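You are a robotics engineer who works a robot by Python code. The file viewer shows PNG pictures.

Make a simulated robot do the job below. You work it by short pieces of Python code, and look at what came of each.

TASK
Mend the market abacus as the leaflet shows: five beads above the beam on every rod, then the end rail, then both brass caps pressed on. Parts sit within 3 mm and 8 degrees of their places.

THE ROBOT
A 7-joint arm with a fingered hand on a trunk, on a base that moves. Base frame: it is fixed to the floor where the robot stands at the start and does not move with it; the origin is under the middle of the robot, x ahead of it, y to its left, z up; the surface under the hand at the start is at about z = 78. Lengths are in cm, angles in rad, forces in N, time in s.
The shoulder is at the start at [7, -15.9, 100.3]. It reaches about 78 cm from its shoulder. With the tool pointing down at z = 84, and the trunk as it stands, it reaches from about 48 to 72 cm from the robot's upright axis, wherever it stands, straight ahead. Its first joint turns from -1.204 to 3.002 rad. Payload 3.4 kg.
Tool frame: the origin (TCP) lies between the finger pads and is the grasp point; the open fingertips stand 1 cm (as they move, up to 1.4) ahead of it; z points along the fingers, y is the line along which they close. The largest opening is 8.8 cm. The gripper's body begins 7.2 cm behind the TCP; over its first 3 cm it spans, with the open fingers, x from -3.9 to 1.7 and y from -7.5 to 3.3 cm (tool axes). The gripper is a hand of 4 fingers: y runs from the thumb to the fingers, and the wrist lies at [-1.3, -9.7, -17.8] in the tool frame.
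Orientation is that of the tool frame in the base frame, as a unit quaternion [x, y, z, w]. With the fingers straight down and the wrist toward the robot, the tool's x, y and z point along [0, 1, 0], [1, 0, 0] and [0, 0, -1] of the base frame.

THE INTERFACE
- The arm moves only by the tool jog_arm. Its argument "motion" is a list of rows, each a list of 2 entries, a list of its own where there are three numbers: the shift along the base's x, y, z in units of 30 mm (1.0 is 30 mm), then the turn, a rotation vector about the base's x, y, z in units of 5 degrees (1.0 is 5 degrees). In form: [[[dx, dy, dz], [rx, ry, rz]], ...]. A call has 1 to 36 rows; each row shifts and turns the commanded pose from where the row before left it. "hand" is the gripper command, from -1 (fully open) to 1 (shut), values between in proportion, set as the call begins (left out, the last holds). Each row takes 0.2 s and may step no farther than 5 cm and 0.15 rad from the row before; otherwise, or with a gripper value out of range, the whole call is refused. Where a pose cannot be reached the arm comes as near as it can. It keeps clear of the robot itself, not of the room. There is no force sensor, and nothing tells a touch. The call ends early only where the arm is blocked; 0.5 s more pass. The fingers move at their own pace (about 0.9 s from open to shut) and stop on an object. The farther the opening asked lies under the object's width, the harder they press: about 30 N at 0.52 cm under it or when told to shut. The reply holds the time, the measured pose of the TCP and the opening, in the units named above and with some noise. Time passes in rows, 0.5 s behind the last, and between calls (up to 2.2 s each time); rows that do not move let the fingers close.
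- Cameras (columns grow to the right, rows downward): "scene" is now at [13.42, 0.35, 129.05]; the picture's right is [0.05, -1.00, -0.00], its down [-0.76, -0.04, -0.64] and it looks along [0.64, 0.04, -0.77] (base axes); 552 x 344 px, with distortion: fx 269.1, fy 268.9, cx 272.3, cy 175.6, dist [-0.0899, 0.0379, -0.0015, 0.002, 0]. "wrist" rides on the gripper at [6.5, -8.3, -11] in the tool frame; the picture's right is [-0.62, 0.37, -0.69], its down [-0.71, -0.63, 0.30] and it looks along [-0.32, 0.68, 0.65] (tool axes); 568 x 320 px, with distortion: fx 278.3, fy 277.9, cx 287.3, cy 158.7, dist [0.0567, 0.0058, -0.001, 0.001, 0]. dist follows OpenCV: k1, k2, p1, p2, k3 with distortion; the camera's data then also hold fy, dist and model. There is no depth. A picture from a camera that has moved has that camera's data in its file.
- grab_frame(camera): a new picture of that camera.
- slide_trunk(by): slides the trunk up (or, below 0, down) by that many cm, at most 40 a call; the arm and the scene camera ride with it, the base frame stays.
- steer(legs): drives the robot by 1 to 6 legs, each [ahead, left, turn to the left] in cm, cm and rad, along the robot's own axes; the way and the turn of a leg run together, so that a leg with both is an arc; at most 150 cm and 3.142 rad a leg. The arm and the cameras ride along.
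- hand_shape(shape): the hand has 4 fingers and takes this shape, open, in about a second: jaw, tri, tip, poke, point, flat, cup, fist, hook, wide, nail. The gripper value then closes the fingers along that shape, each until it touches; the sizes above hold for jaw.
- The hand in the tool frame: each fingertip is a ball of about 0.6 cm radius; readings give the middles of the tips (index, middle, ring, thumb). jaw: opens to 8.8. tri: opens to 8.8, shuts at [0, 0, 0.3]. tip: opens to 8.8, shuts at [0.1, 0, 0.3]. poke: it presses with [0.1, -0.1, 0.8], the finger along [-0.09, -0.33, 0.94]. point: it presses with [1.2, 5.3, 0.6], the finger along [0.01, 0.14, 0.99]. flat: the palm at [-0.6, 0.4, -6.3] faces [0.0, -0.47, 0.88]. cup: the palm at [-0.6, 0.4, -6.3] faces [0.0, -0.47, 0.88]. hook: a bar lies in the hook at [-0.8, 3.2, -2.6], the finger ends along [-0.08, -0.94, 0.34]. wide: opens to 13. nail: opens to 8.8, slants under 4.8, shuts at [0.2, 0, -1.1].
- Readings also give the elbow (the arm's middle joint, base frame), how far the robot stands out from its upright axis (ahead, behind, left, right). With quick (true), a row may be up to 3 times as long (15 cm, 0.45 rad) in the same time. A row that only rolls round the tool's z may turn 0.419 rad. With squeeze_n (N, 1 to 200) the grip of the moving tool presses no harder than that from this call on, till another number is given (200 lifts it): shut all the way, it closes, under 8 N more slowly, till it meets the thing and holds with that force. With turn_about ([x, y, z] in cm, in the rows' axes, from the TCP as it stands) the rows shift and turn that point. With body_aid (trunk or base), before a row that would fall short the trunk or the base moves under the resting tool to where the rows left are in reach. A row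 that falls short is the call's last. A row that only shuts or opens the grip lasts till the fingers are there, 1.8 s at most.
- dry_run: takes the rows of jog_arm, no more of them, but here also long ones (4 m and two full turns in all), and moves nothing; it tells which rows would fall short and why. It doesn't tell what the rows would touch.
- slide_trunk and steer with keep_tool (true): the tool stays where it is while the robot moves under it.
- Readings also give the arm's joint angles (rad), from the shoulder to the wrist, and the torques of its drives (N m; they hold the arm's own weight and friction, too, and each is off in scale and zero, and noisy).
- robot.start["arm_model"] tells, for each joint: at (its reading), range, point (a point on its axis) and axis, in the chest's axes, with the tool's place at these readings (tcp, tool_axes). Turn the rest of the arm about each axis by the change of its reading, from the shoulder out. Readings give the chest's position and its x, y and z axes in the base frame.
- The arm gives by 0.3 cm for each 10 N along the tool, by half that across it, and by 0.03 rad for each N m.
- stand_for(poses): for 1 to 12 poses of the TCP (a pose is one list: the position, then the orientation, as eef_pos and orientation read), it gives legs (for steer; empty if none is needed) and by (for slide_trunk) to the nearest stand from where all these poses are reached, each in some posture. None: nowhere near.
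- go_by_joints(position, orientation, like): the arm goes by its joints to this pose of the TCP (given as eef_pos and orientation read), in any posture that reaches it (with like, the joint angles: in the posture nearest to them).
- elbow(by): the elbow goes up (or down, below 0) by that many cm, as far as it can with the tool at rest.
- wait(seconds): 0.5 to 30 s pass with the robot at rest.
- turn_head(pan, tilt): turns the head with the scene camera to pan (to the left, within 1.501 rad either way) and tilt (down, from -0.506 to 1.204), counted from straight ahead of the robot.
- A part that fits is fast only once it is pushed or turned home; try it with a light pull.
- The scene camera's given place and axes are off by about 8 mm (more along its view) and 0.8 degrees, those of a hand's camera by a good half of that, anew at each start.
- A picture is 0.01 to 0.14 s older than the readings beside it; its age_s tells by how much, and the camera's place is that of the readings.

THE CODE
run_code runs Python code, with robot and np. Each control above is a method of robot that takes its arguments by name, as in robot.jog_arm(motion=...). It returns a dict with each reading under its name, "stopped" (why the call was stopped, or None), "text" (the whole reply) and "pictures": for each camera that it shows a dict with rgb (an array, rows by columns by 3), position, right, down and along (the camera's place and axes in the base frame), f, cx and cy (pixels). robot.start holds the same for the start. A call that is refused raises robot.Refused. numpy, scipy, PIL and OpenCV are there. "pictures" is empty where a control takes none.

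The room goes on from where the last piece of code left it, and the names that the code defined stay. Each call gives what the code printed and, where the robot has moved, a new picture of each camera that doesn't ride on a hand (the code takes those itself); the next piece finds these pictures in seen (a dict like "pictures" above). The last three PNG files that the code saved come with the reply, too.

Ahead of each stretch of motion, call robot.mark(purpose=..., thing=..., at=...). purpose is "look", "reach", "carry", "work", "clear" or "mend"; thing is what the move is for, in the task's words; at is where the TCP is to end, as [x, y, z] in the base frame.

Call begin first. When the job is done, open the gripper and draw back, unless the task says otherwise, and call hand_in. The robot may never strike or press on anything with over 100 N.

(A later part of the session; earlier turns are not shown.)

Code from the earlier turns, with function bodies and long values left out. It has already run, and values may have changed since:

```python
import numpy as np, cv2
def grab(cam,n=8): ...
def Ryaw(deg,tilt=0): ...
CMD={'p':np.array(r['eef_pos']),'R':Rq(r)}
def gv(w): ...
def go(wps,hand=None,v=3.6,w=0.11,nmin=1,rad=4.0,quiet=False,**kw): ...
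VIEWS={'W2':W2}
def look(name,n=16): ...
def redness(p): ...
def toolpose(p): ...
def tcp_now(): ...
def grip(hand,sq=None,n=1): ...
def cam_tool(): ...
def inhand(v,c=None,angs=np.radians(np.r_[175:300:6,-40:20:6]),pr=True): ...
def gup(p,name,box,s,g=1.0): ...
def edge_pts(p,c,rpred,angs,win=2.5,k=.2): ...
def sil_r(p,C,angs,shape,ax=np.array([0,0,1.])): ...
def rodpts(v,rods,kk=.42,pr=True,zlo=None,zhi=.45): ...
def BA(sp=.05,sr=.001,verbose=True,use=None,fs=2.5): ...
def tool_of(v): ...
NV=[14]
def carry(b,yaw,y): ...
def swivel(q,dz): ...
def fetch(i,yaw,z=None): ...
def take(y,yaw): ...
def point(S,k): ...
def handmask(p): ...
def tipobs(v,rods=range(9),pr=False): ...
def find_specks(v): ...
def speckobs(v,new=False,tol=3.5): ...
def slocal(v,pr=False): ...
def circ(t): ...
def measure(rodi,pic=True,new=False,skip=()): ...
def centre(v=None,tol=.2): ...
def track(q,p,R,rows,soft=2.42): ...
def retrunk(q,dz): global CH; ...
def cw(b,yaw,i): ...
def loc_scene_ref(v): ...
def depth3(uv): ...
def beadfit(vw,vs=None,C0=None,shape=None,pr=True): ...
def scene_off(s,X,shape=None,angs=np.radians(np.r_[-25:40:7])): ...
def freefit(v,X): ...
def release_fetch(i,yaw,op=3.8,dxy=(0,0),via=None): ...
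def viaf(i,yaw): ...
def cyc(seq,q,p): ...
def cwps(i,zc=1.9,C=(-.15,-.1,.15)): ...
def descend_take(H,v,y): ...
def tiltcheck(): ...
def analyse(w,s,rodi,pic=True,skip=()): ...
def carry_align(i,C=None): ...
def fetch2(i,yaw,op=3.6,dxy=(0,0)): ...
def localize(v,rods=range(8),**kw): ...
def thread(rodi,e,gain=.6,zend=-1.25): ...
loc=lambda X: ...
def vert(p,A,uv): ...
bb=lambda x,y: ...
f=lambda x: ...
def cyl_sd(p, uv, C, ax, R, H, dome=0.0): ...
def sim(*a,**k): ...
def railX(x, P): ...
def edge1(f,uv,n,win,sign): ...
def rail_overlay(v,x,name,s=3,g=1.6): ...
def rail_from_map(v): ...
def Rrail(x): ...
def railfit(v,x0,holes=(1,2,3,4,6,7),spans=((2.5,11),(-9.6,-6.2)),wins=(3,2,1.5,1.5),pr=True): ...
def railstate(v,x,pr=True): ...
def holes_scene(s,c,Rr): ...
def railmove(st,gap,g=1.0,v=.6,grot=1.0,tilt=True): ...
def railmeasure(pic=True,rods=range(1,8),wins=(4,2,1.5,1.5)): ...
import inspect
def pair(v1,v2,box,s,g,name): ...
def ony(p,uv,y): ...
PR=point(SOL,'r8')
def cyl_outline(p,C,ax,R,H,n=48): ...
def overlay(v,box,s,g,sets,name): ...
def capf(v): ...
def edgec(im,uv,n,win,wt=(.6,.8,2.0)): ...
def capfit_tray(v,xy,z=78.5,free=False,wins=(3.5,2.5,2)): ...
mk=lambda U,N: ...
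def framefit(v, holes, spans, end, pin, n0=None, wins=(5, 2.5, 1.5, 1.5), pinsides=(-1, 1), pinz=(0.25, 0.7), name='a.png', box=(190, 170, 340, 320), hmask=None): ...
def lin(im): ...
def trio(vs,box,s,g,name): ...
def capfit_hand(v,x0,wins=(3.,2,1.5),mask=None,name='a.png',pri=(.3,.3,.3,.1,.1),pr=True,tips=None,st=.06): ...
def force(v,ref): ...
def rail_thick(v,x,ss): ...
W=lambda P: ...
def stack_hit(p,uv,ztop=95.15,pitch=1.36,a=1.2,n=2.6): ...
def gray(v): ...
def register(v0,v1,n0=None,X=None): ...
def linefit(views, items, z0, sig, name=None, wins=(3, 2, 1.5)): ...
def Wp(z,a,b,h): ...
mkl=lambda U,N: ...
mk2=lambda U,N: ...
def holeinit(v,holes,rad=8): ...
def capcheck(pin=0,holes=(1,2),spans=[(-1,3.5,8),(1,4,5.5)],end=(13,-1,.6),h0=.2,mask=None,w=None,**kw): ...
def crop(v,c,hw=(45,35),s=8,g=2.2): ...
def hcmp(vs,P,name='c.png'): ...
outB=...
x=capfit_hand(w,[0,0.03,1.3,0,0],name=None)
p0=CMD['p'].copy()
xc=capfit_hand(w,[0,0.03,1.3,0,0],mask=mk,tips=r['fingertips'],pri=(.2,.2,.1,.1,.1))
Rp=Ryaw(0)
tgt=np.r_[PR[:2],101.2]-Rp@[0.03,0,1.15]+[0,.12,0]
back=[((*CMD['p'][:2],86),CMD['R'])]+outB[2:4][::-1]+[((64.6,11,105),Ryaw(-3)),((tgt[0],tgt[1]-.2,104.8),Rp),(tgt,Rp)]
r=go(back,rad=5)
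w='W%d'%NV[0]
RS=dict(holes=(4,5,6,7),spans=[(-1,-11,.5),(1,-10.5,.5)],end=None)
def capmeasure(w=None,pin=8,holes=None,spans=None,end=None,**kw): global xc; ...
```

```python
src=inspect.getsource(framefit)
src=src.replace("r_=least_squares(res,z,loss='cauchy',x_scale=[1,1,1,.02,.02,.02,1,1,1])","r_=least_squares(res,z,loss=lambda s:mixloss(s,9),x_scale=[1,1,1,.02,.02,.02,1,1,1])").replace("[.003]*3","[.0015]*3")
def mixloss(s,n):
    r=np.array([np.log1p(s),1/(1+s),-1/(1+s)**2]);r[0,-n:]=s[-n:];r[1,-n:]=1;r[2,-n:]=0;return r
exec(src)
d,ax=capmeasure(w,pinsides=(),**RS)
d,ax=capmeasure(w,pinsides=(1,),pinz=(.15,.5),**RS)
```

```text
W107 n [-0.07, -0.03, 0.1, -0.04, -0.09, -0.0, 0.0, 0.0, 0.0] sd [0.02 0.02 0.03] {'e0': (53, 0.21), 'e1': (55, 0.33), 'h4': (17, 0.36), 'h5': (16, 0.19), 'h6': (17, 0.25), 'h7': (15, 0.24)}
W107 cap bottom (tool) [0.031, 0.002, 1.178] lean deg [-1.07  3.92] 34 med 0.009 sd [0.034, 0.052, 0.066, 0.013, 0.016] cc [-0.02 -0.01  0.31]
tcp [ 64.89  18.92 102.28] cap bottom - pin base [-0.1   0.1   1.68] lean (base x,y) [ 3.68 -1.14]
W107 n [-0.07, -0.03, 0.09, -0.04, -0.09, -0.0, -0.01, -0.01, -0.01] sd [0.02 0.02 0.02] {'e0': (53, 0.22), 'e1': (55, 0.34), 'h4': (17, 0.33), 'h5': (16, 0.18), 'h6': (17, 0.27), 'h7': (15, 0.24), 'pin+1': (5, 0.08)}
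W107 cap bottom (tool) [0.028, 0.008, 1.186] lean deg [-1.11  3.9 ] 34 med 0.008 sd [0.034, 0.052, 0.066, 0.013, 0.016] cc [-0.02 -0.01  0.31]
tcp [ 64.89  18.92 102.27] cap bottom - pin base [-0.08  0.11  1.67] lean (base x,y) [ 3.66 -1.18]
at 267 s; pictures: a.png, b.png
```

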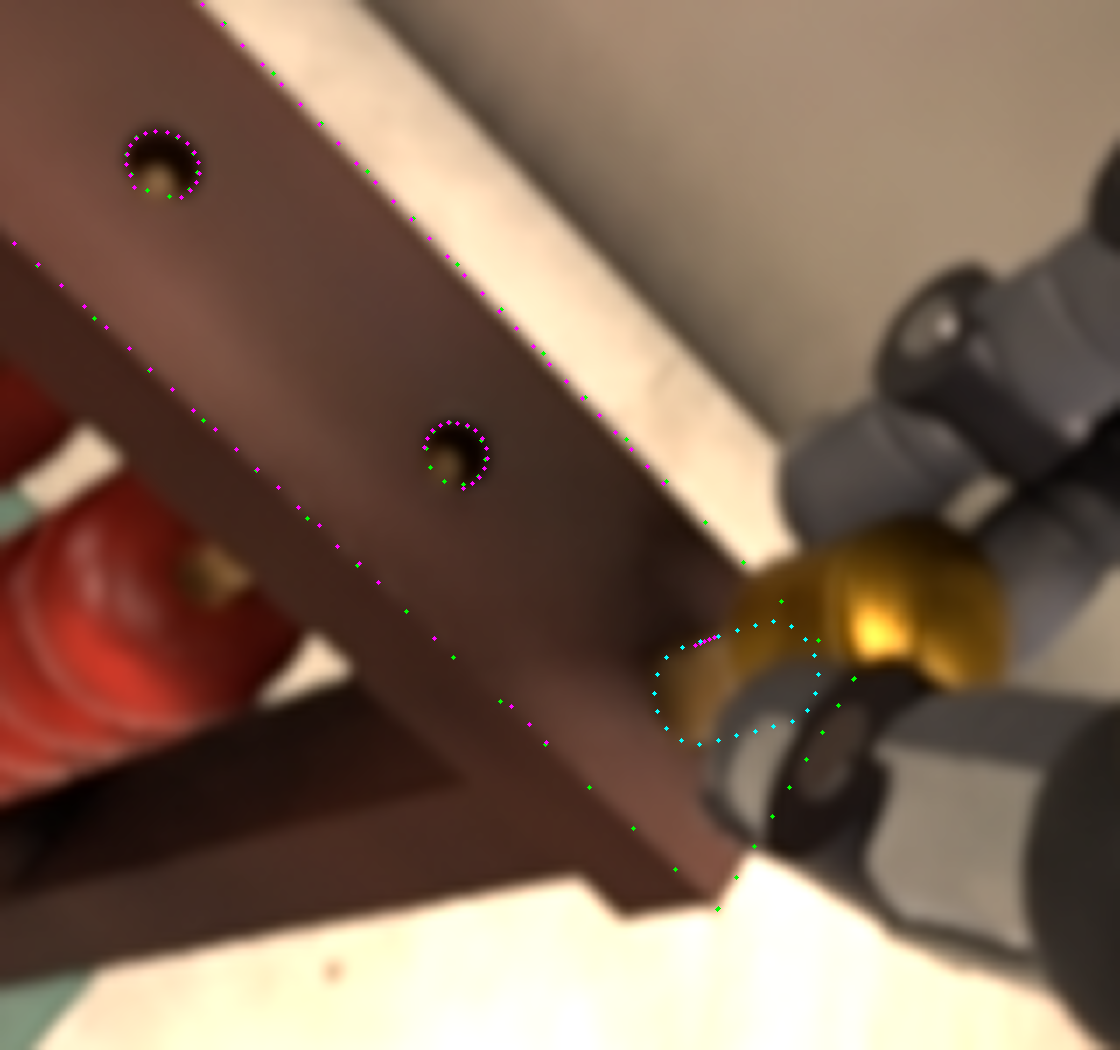

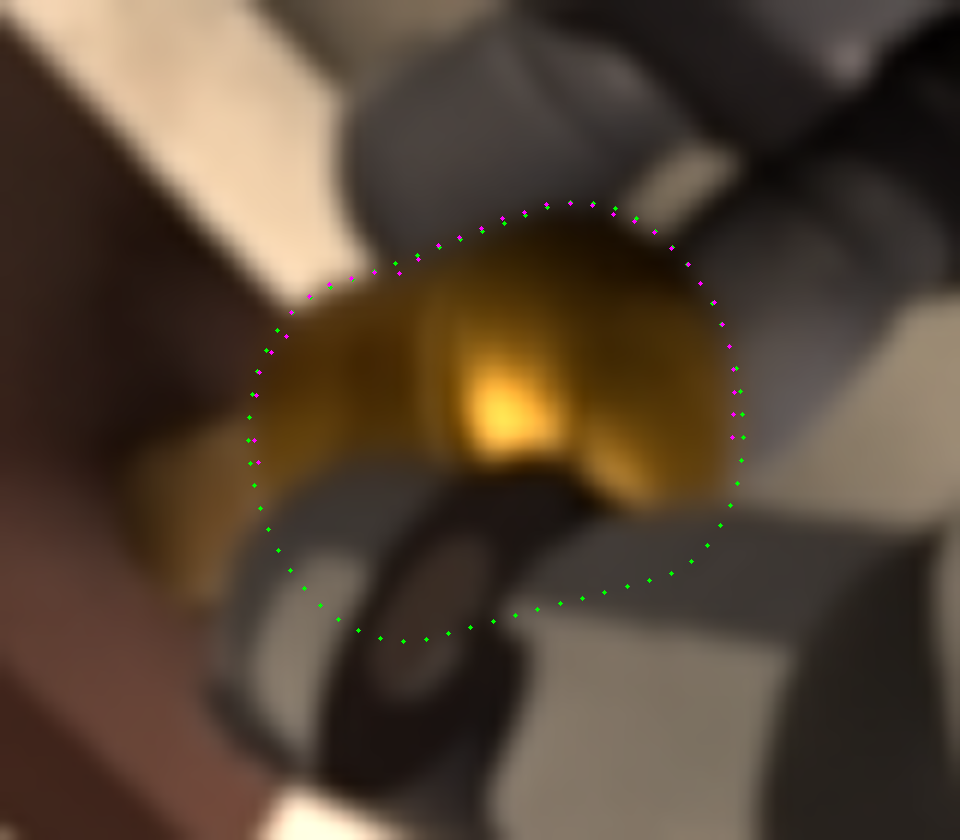

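```python
r=go([(CMD['p']+[.09,-.10,-.36],CMD['R'])],v=.4)
d,ax=capmeasure(pinsides=(),**RS)
```

```text
t 268.6 stop None pos [65.01, 18.77, 102.02] err [-0.08 -0.08  0.03] rot err [ 0.08 -0.24 -0.  ] w 0.62 
   q [1.588, 1.243, 1.546, 1.78, -2.182, -1.328, 1.258] elb [41.31, -8.24, 120.29] chz 119.93 
   tq [9.41, 0.22, 6.02, 0.3, -0.26, 0.2, -0.04] tips [[0.86, 0.7, 0.38], [-0.68, 0.91, 0.27], [-2.07, -0.38, -5.49], [0.09, -1.13, 0.27]]
W108 n [-0.12, 0.05, 0.02, -0.03, -0.09, 0.02, 0.0, 0.0, 0.0] sd [0.02 0.02 0.02] {'e0': (51, 0.21), 'e1': (55, 0.31), 'h4': (17, 0.26), 'h5': (16, 0.2), 'h6': (17, 0.24), 'h7': (17, 0.41)}
W108 cap bottom (tool) [0.04, -0.002, 1.178] lean deg [-1.05  3.85] 34 med 0.010 sd [0.034, 0.049, 0.061, 0.013, 0.013] cc [-0.02 -0.01  0.31]
tcp [ 64.91  18.69 102.04] cap bottom - pin base [-0.08 -0.12  1.44] lean (base x,y) [ 3.58 -1.02]
at 269 s; pictures: scene, a.png, b.png
```

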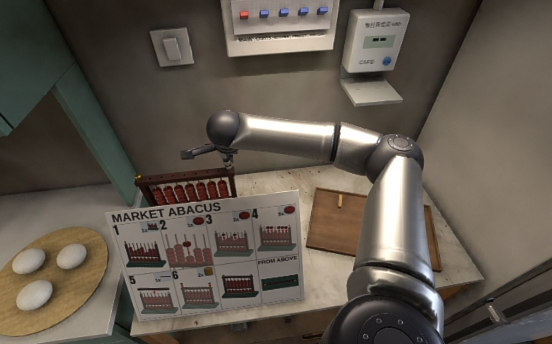

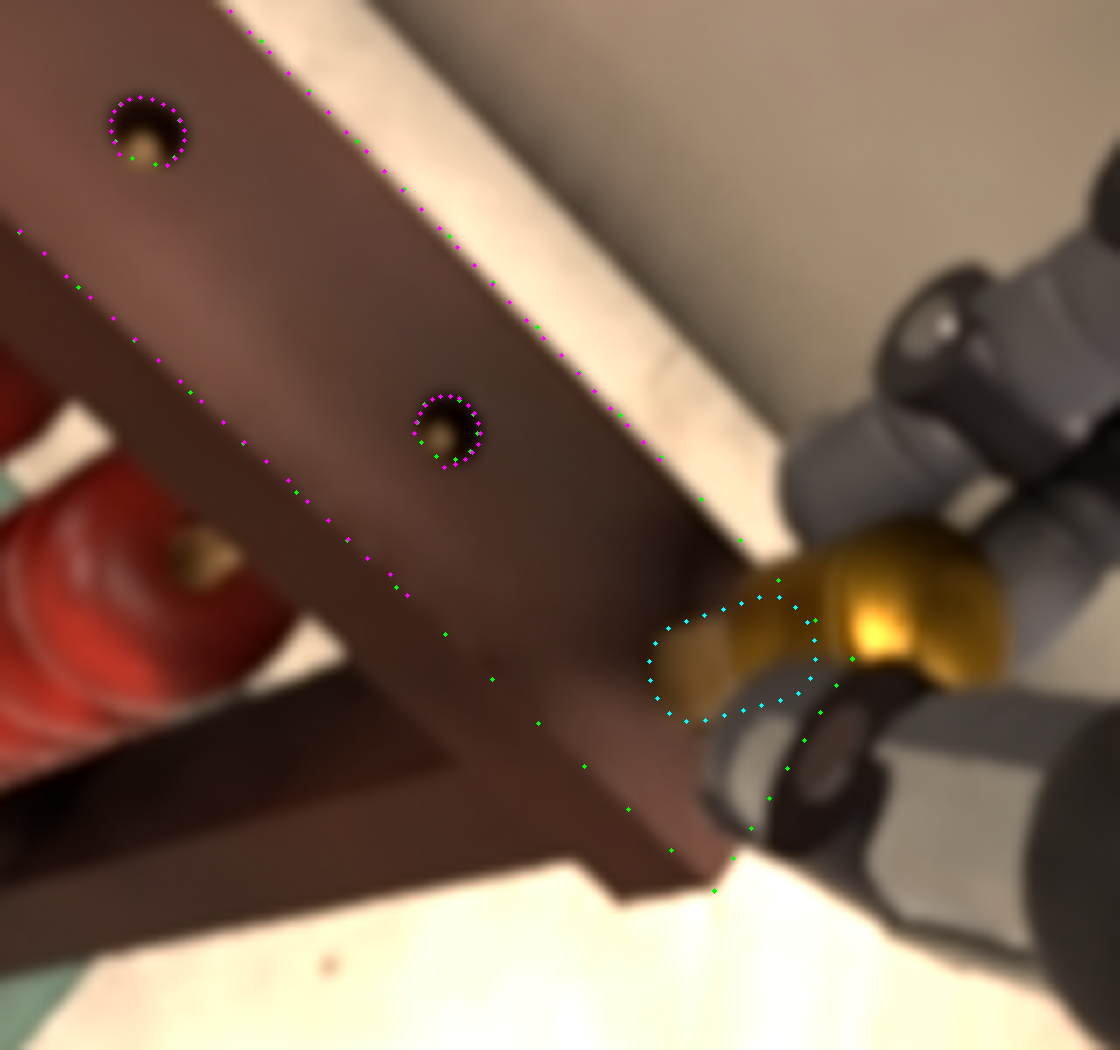

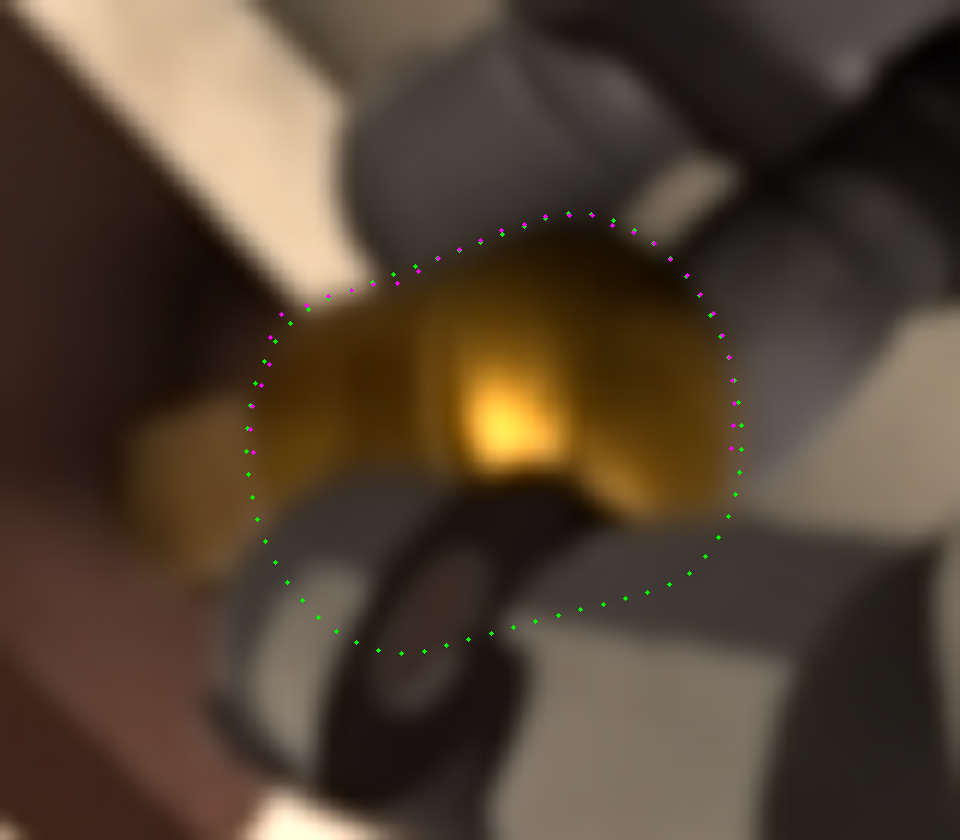

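```python
r=go([(CMD['p']+[.08,.07,-.1],CMD['R']),(CMD['p']+[.08,.07,-.72],CMD['R'])],v=.17,rad=.05)
d,ax=capmeasure(pinsides=(),**RS);print(force('W109',['W107','W108']))
```

```text
t 270.3 stop None pos [65.12, 18.94, 101.34] err [-0.05  0.02  0.07] rot err [ 0.08 -0.24 -0.  ] w 0.62 
   q [1.58, 1.239, 1.536, 1.773, -2.189, -1.312, 1.265] elb [41.45, -7.87, 120.06] chz 119.93 
   tq [8.54, 0.43, 6.05, -0.1, -0.31, 0.21, 0.04] tips [[0.83, 0.79, 0.36], [-0.74, 0.89, 0.34], [-2.07, -0.38, -5.49], [0.09, -1.13, 0.27]]
W109 n [0.03, 0.03, -0.02, -0.01, -0.1, -0.04, 0.0, 0.0, 0.0] sd [0.02 0.02 0.02] {'e0': (49, 0.2), 'e1': (55, 0.3), 'h4': (17, 0.35), 'h5': (16, 0.16), 'h6': (16, 0.26), 'h7': (16, 0.39)}
W109 cap bottom (tool) [0.009, -0.029, 1.135] lean deg [0.51 4.5 ] 34 med 0.009 sd [0.029, 0.043, 0.054, 0.012, 0.013] cc [-0.01  0.01  0.32]
tcp [ 65.04  18.74 101.42] cap bottom - pin base [ 0.02 -0.1   0.86] lean (base x,y) [4.18 0.41]
[-1.3  -0.43  1.38]
at 270 s; pictures: scene, a.png, b.png
```

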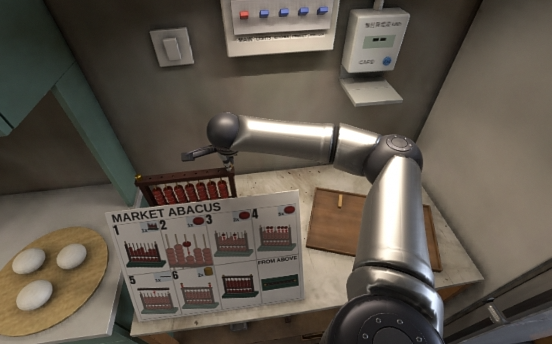

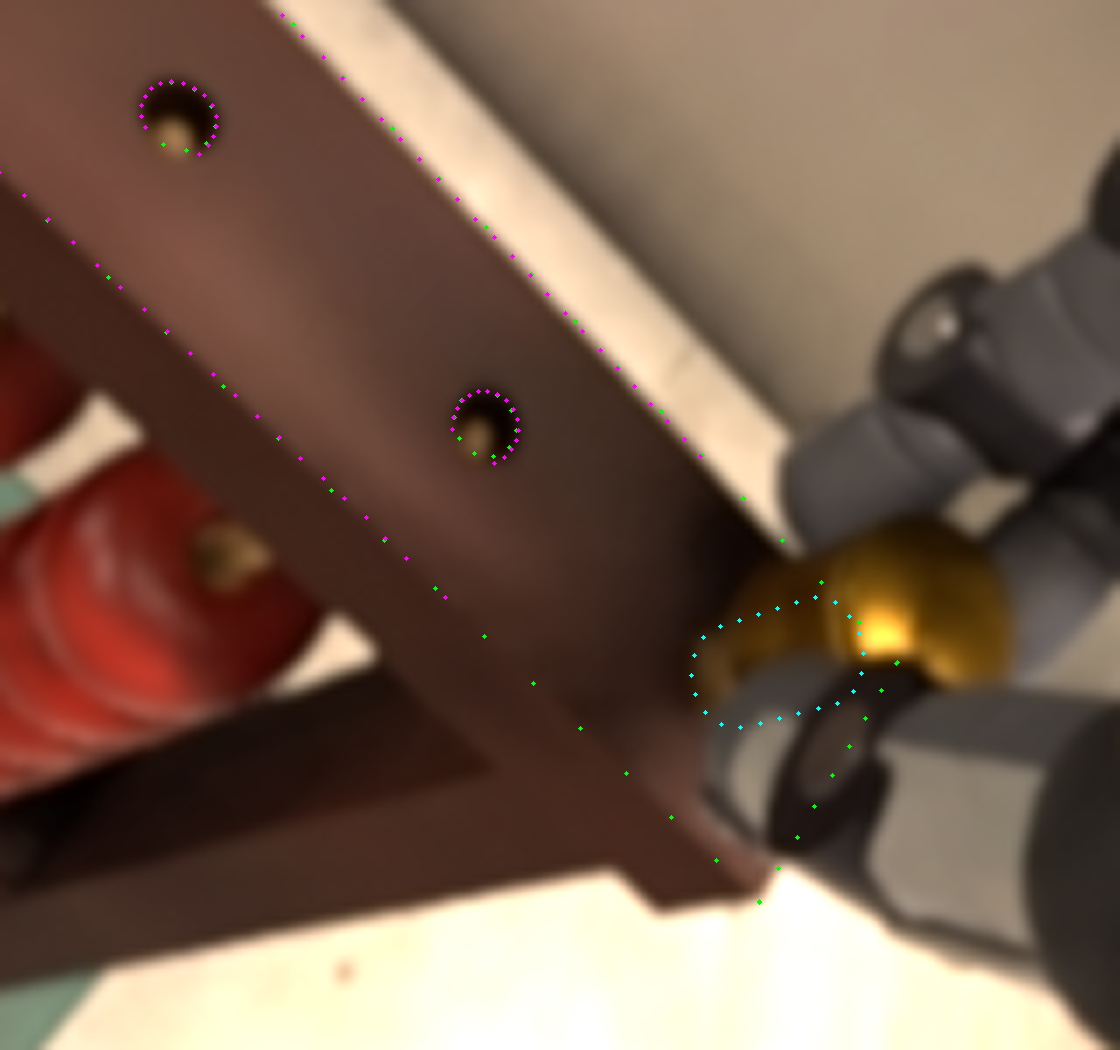

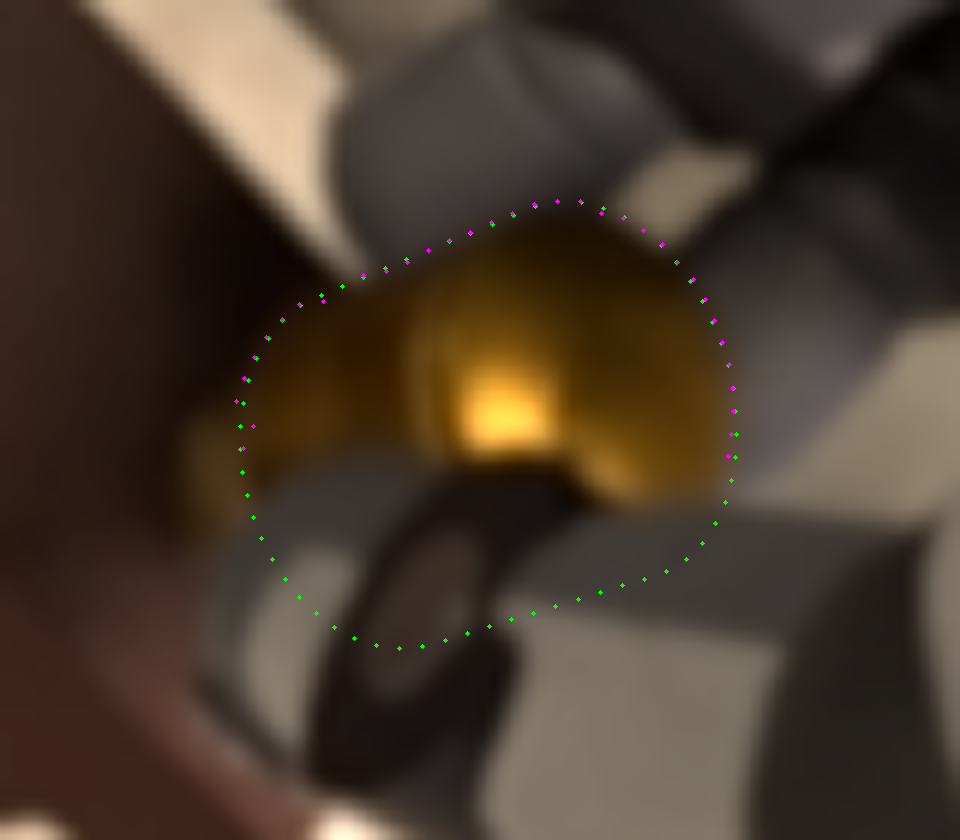

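```python
r=go([(CMD['p']+[0,.06,-.1],CMD['R']),(CMD['p']+[0,.06,-.75],CMD['R'])],v=.22,rad=.05)
d,ax=capmeasure(pinsides=(),**RS);print(force('W110',['W107','W108']))
```

```text
t 271.7 stop None pos [65.2, 18.92, 100.71] err [ 0.03 -0.06  0.19] rot err [ 0.08 -0.24 -0.08] w 0.62 
   q [1.571, 1.234, 1.525, 1.768, -2.199, -1.299, 1.278] elb [41.41, -8.21, 119.72] chz 119.93 
   tq [8.32, -0.76, 5.86, 0.27, -0.34, 0.47, 0.08] tips [[0.77, 0.67, 0.43], [-0.74, 0.89, 0.34], [-2.07, -0.38, -5.49], [0.09, -1.13, 0.27]]
W110 n [0.02, -0.1, 0.11, -0.03, -0.1, -0.02, 0.0, 0.0, 0.0] sd [0.02 0.02 0.02] {'e0': (50, 0.27), 'e1': (53, 0.31), 'h4': (17, 0.37), 'h5': (17, 0.21), 'h6': (17, 0.31), 'h7': (16, 0.37)}
W110 cap bottom (tool) [0.001, -0.05, 1.117] lean deg [0.47 4.5 ] 29 med 0.008 sd [0.034, 0.047, 0.057, 0.014, 0.014] cc [-0.1  -0.03  0.35]
tcp [ 65.05  18.81 100.75] cap bottom - pin base [ 0.01 -0.04  0.21] lean (base x,y) [4.23 0.42]
[-2.08 -2.08  2.48]
at 272 s; pictures: scene, a.png, b.png
```

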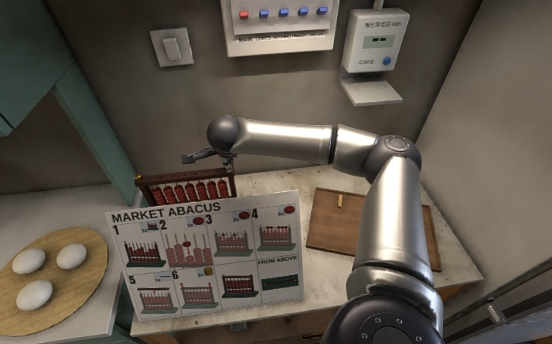

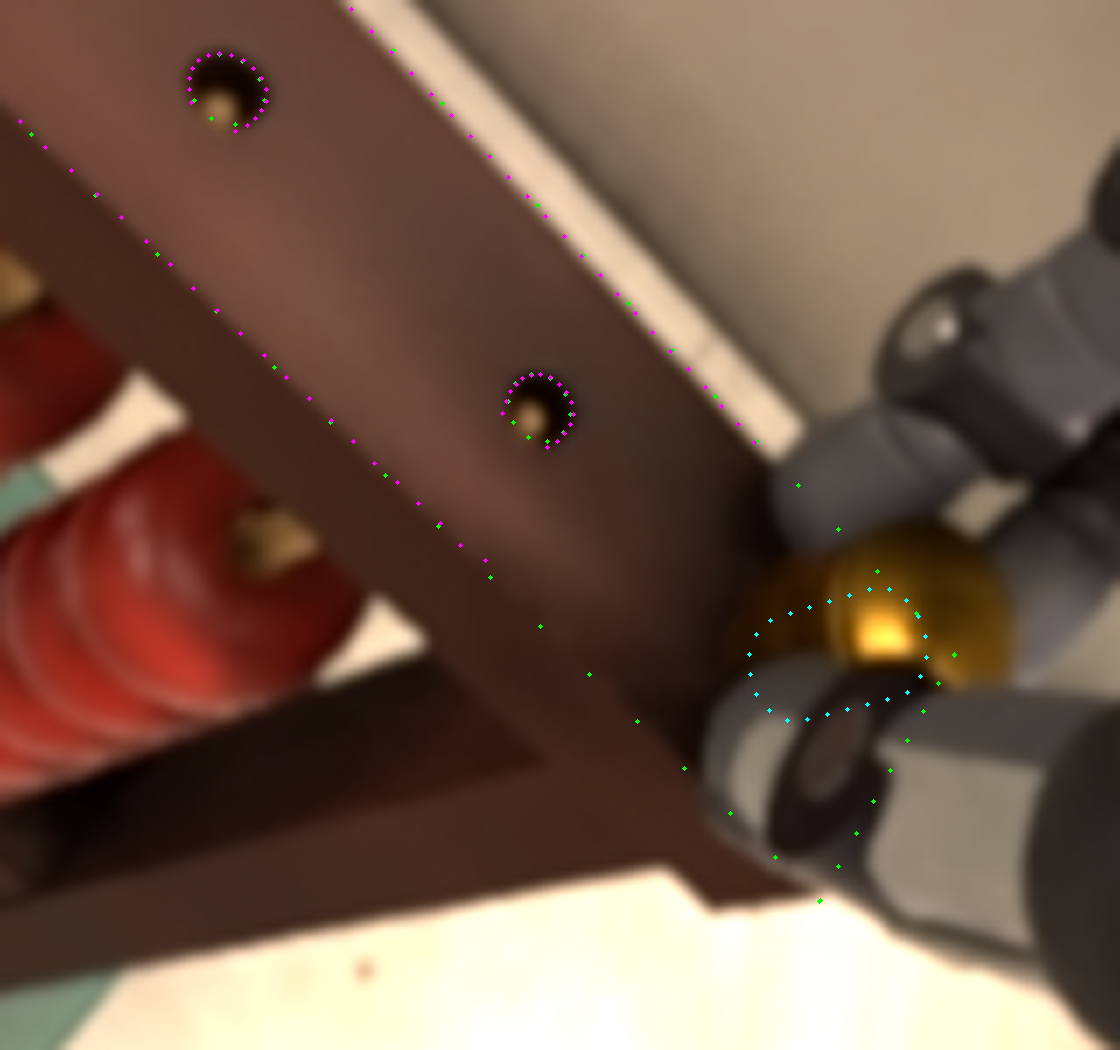

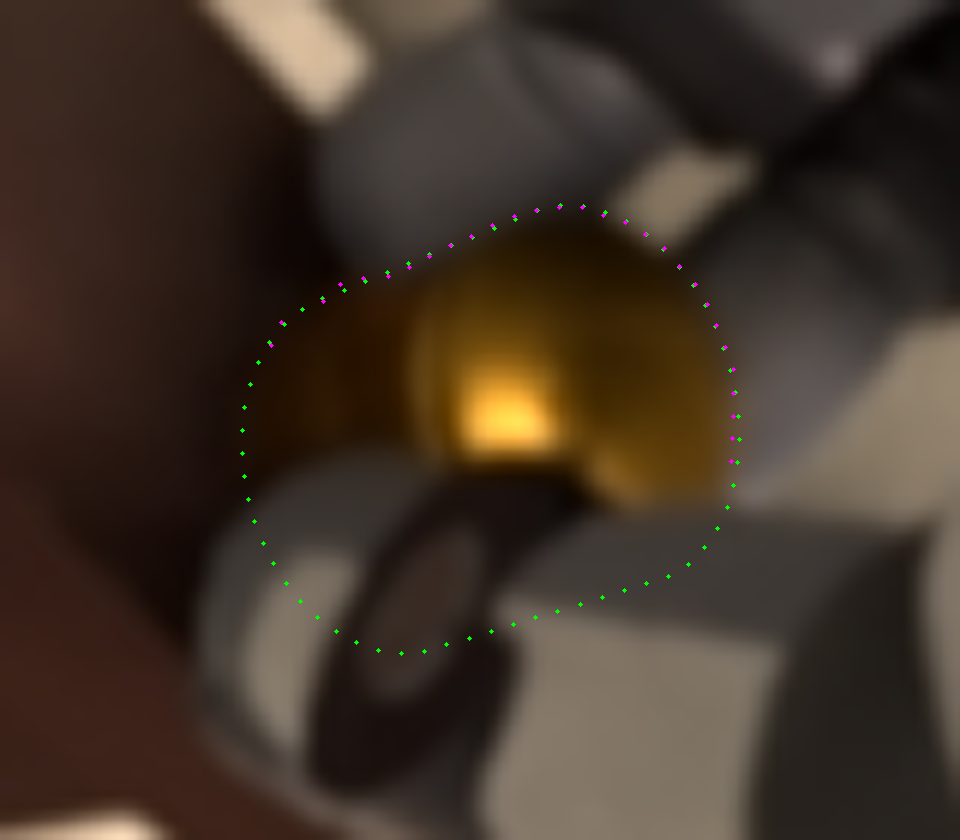

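```python
robot.mark(purpose='work',thing='brass cap',at=[65.05,18.9,101.55])
r=go([(CMD['p']+[0,0,.12],CMD['R'])],v=.5,nmin=2,hand=gv(2.7))
r=go([(CMD['p']+[0,0,1.6],CMD['R'])],v=1.2)
r=grip(1,15)
w=capcheck(pin=8,mask=mkl,h0=.25,box=(140,120,300,270),**RS)
```

```text
t 273.3 stop None pos [65.05, 19.05, 100.71] err [-0.12  0.07  0.07] rot err [ 0.08 -0.24 -0.  ] w 2.68 
   q [1.573, 1.234, 1.527, 1.768, -2.197, -1.3, 1.276] elb [41.28, -8.04, 119.84] chz 119.93 
   tq [9.26, 0.75, 6.36, 0.32, -0.16, 0.06, -0.08] tips [[0.66, 1.89, 0.35], [-0.8, 1.86, 0.37], [-2.05, -0.59, -4.58], [-0.07, -2.13, 0.36]]
t 274.1 stop None pos [65.14, 19.03, 102.34] err [-0.03  0.05  0.1 ] rot err [ 0.08 -0.24 -0.  ] w 2.68 
   q [1.606, 1.237, 1.536, 1.775, -2.173, -1.332, 1.255] elb [41.39, -8.21, 120.28] chz 119.93 
   tq [9.4, -0.03, 6.24, -0.25, -0.19, 0.03, -0.05] tips [[0.66, 1.89, 0.35], [-0.8, 1.86, 0.37], [-2.05, -0.59, -4.58], [-0.07, -2.13, 0.36]]
t 275.8 stop None pos [65.14, 19.03, 102.33] err [-0.03  0.05  0.09] rot err [ 0.08 -0.24 -0.  ] w 0.01 
   q [1.606, 1.237, 1.536, 1.773, -2.173, -1.332, 1.255] elb [41.39, -8.21, 120.28] chz 119.93 
   tq [8.85, -0.19, 6.28, 0.21, -0.26, 0.12, -0.03] tips [[0.69, 0.12, 0.31], [-0.73, 0.1, 0.35], [-2.11, -0.62, -4.8], [0.0, -0.37, 0.15]]
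Traceback (most recent call last):
  File "code143", line 5, in <module>
    w=capcheck(pin=8,mask=mkl,h0=.25,box=(140,120,300,270),**RS)
  File "code128", line 10, in capcheck
    pw=framefit(w,holes,spans,end,pin,pinsides=(),wins=(2,2,1.5,1.5),n0=holeinit(w,holes),**kw);t,R=tool_of(w)
IndexError: arrays used as indices must be of integer (or boolean) type
at 276 s; pictures: scene
```

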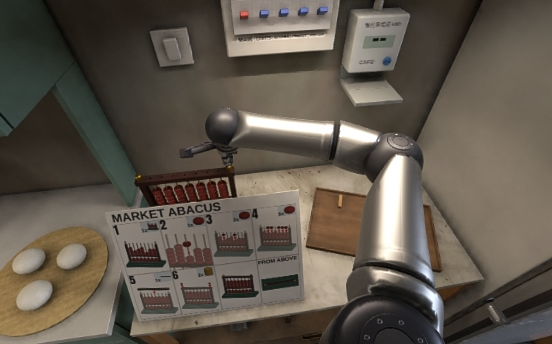

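```python
w='W%d'%NV[0];print(w,holeinit(w,RS['holes']))
gup(VIEWS[w],'a.png',(0,0,568,320),2,1.5)
pw=framefit(w,RS['holes'],RS['spans'],None,8,pinsides=(),wins=(5,3,2,1.5),name='b.png',box=(140,120,300,270));print(tool_of(w)[0])
```

```text
W111 [-0.09 -0.12  0.2   0.    0.    0.  ]
W111 n [0.04, -0.12, 0.13, -0.03, -0.1, -0.03, 0.0, 0.0, 0.0] sd [0.02 0.02 0.02] {'e0': (58, 0.16), 'e1': (55, 0.31), 'h4': (17, 0.31), 'h5': (17, 0.32), 'h6': (17, 0.22), 'h7': (16, 0.33)}
[ 64.99  18.81 102.4 ]
at 276 s; pictures: a.png, b.png
```

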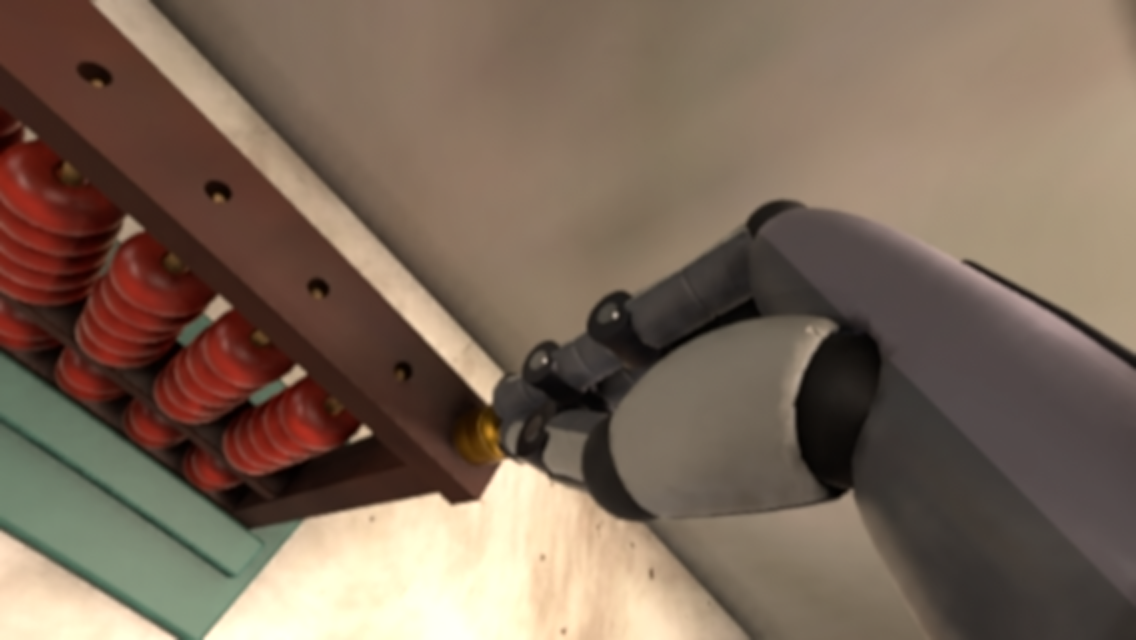

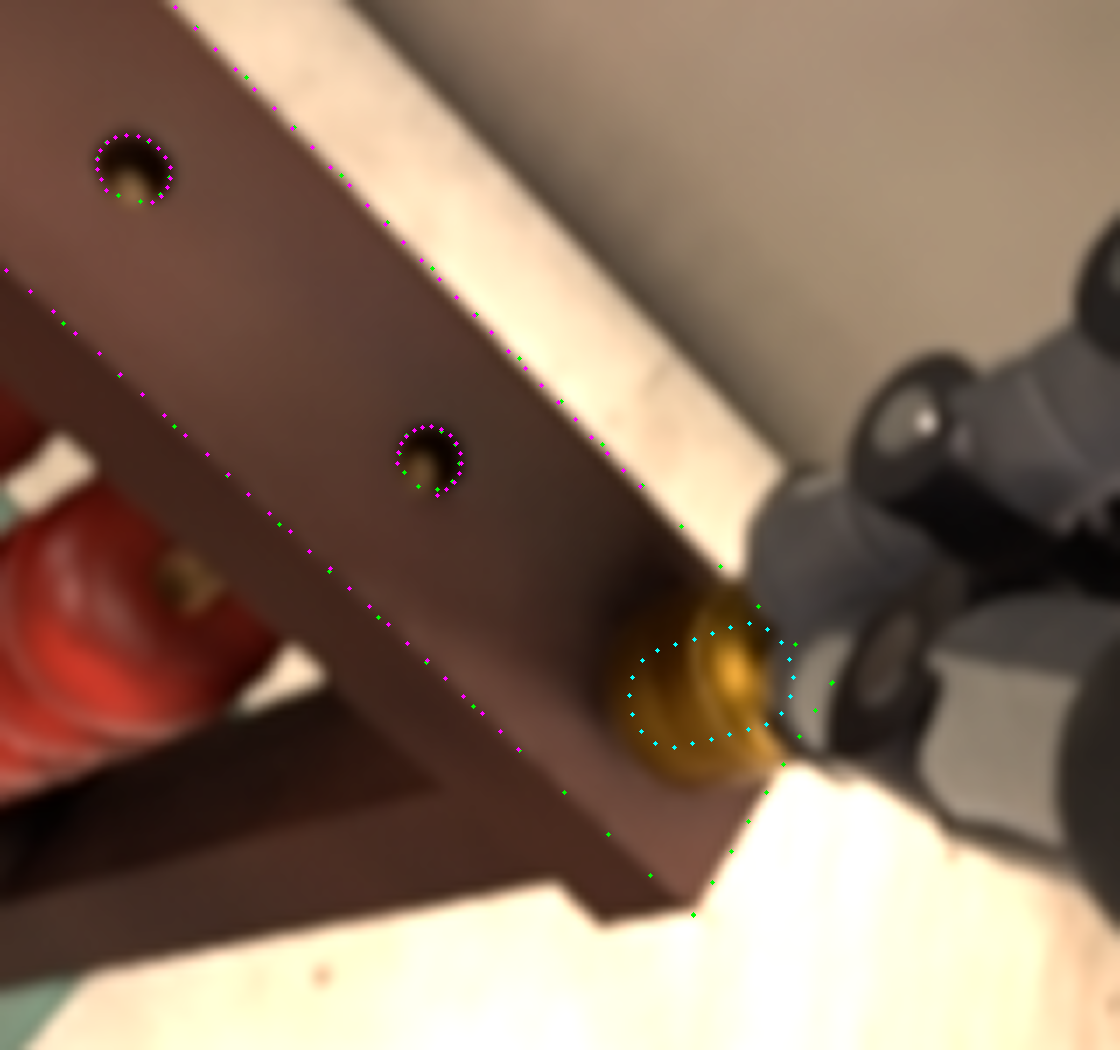

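```python
exec(inspect.getsource(capcheck).replace('wins=(2,2,1.5,1.5)','wins=(4,3,2,1.5)'))
capcheck(pin=8,mask=mk2,h0=.25,box=(140,120,300,270),w='W111',**RS)
p0=CMD['p'].copy()
r=go([(p0+[.04,.03,-.4],CMD['R']),(p0+[.0,.03,-1.85],CMD['R'])],v=.35,rad=.1)
w=capcheck(pin=8,mask=mk2,h0=.15,box=(140,120,300,270),**RS);print('force',force(w,['W107','W108','W111']))
```

```text
W111 n [0.04, -0.12, 0.13, -0.03, -0.1, -0.03, 0.0, 0.0, 0.0] sd [0.02 0.02 0.02] {'e0': (58, 0.16), 'e1': (55, 0.31), 'h4': (17, 0.3), 'h5': (17, 0.32), 'h6': (17, 0.22), 'h7': (16, 0.33)}
W111 tcp [ 64.99  18.81 102.4 ] cap over rail [0.02 0.05 0.02] 19 cap top in tool [0.08 0.01 1.56]
t 277.7 stop None pos [64.95, 19.2, 101.7] err [-0.22  0.19  1.31] rot err [ 0.65 -0.65 -0.  ] w 0.01 
   q [1.593, 1.232, 1.52, 1.766, -2.185, -1.304, 1.269] elb [41.52, -7.62, 119.94] chz 120.01 
   tq [-0.83, -0.61, -2.15, -0.37, 1.26, -0.43, -0.19] tips [[0.89, 0.06, 0.36], [-0.71, -0.14, 0.14], [-2.06, -0.4, -5.43], [0.11, 0.22, -0.02]]
W112 n [0.02, -0.0, 0.03, -0.04, -0.1, -0.01, 0.0, 0.0, 0.0] sd [0.02 0.02 0.02] {'e0': (58, 0.2), 'e1': (55, 0.31), 'h4': (17, 0.28), 'h5': (17, 0.19), 'h6': (17, 0.35), 'h7': (20, 0.53)}
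W112 tcp [ 64.82  18.94 101.79] cap over rail [0.01 0.01 0.12] 18 cap top in tool [-0.09  0.18  0.85]
force [-3.07 -1.3  22.86]
at 278 s; pictures: scene, a.png, b.png
```

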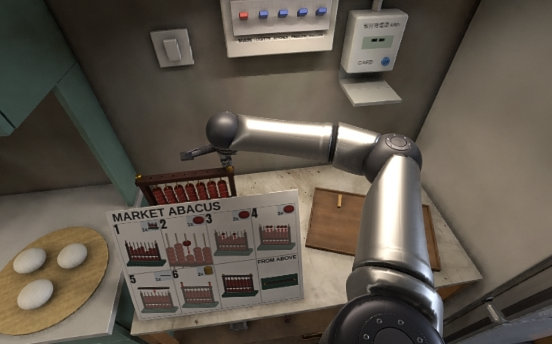

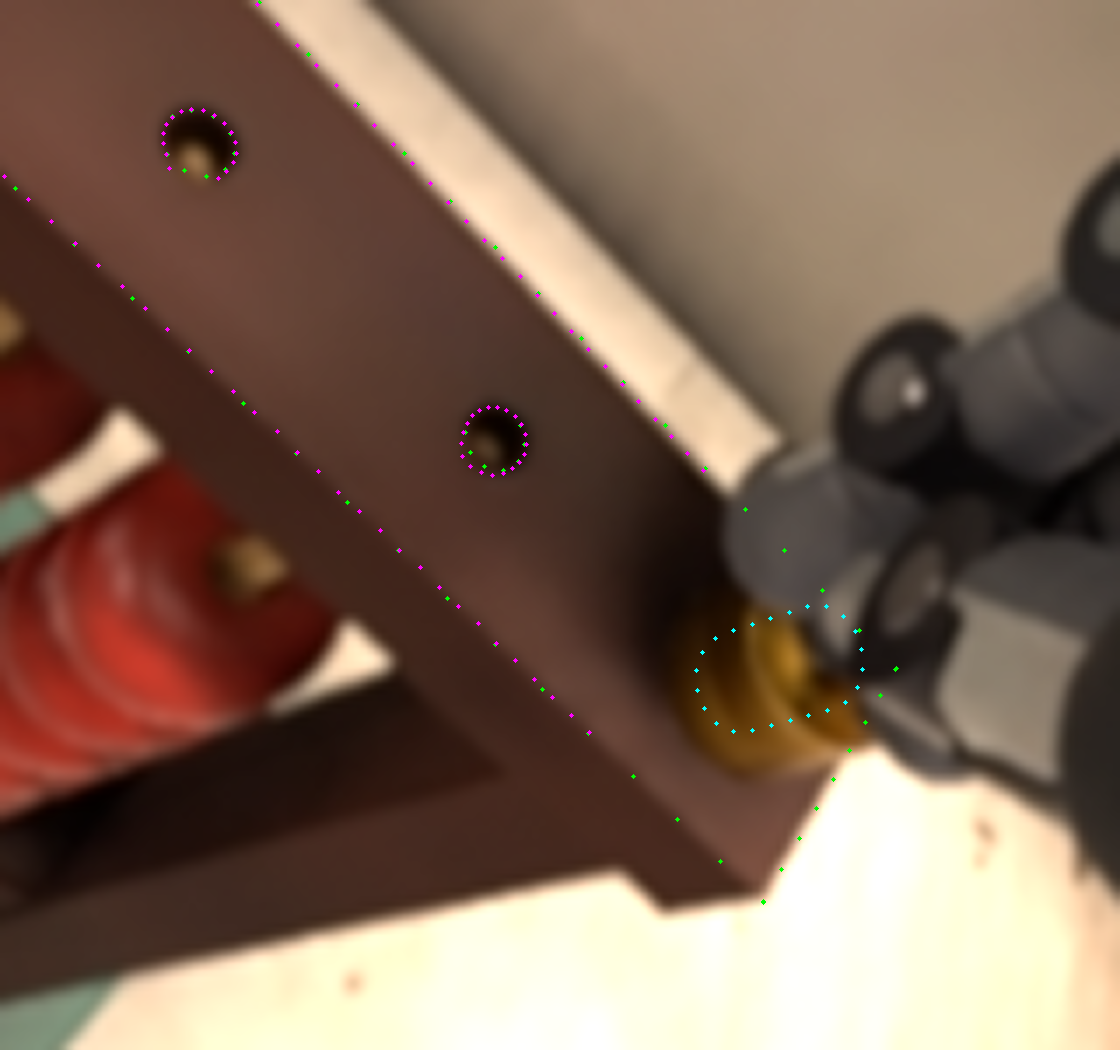

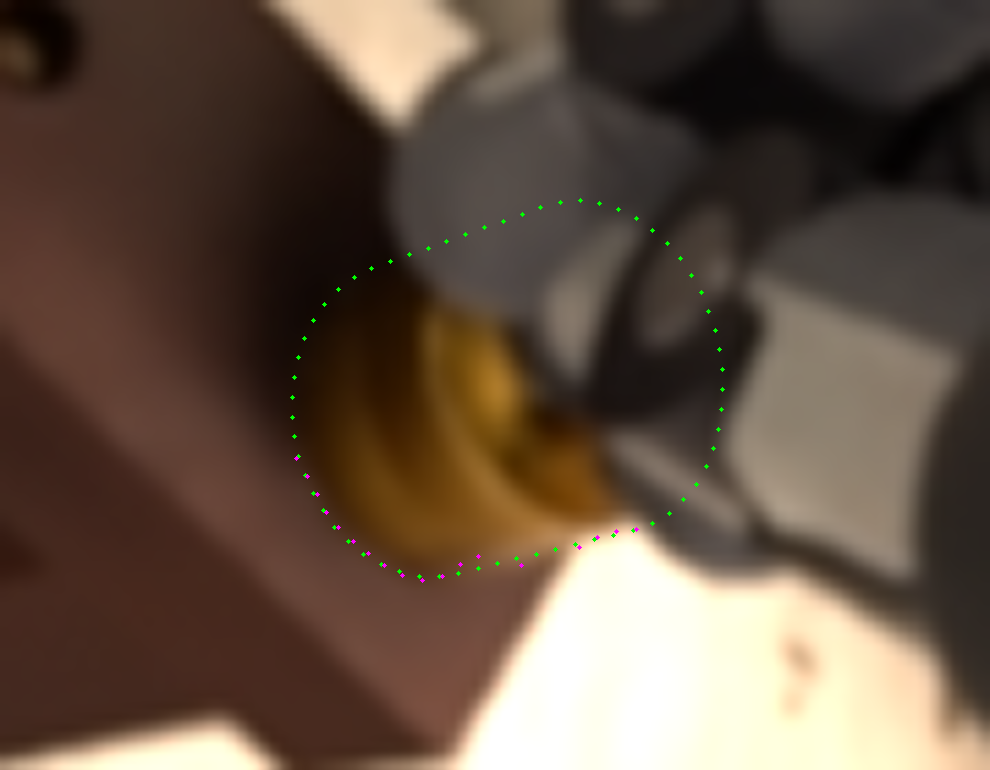

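```python
r=go([(CMD['p']+[-.08,0,-.35],CMD['R'])],v=.25)
w=capcheck(pin=8,mask=mk2,h0=.1,box=(140,120,300,270),**RS);print('force',force(w,['W107','W108','W111']))
r=go([((65.15,18.99,102.1),CMD['R'])],v=.8)
r=grip(gv(2.9),8)
r=go([((65.15,19.0,100.42),CMD['R'])],v=.9)
w=capcheck(pin=8,mask=lambda U,N:N[:,1]<2,h0=.1,box=(140,120,300,270),**RS)
```

```text
t 278.4 stop None pos [64.86, 19.17, 101.67] err [-0.23  0.16  1.63] rot err [ 0.73 -0.73 -0.  ] w 0.01 
   q [1.593, 1.236, 1.518, 1.772, -2.19, -1.299, 1.274] elb [41.54, -8.04, 120.24] chz 119.98 
   tq [-3.9, -0.13, -4.5, 0.56, 1.97, -0.64, -0.16] tips [[0.89, 0.06, 0.36], [-0.71, -0.14, 0.14], [-2.06, -0.4, -5.43], [0.2, 0.29, 0.01]]
W113 n [0.07, 0.13, 0.1, -0.02, -0.11, -0.01, 0.0, 0.0, 0.0] sd [0.02 0.02 0.02] {'e0': (58, 0.19), 'e1': (55, 0.31), 'h4': (17, 0.34), 'h5': (16, 0.16), 'h6': (16, 0.14), 'h7': (16, 0.42)}
W113 tcp [ 64.73  18.94 101.77] cap over rail [0.   0.   0.14] 18 cap top in tool [-0.1   0.25  0.81]
force [-1.4  -1.68 28.41]
t 279.6 stop None pos [65.13, 19.07, 102.12] err [-0.02  0.08  0.02] rot err [ 0.08  0.24 -0.  ] w 0.01 
   q [1.618, 1.232, 1.517, 1.768, -2.166, -1.328, 1.253] elb [41.13, -7.76, 120.37] chz 120.04 
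   tq [9.38, -0.64, 6.16, -0.19, -0.24, 0.13, -0.05] tips [[0.89, 0.06, 0.36], [-0.77, -0.11, 0.03], [-2.06, -0.4, -5.43], [0.22, 0.08, -0.07]]
t 280.8 stop None pos [65.15, 19.08, 102.12] err [0.   0.09 0.02] rot err [ 0.08  0.24 -0.  ] w 2.71 
   q [1.618, 1.232, 1.517, 1.768, -2.166, -1.326, 1.253] elb [41.14, -7.9, 120.46] chz 120.05 
   tq [8.83, 0.07, 5.95, -0.09, -0.26, 0.16, -0.01] tips [[0.79, 1.99, 0.3], [-0.78, 1.99, 0.48], [-2.12, -0.59, -4.66], [0.05, -2.1, 0.3]]
t 281.8 stop None pos [65.08, 19.1, 100.6] err [-0.07  0.1   0.18] rot err [-0.08  0.24 -0.  ] w 2.71 
   q [1.595, 1.229, 1.494, 1.766, -2.189, -1.295, 1.281] elb [41.52, -7.63, 120.31] chz 120.05 
   tq [8.56, 0.43, 5.96, 0.42, -0.34, 0.23, 0.06] tips [[0.79, 1.99, 0.3], [-0.78, 1.99, 0.48], [-2.12, -0.59, -4.66], [0.05, -2.1, 0.3]]
W114 n [-0.01, -0.05, 0.09, -0.02, -0.1, -0.03, 0.0, 0.0, 0.0] sd [0.02 0.02 0.02] {'e0': (58, 0.16), 'e1': (53, 0.28), 'h4': (18, 0.45), 'h5': (17, 0.14), 'h6': (16, 0.15), 'h7': (16, 0.24)}
W114 tcp [ 64.94  18.98 100.6 ] cap over rail [ 0.   -0.03  0.09] 54 cap top in tool [-0.16  0.05 -0.31]
at 282 s; pictures: scene, a.png, b.png
```

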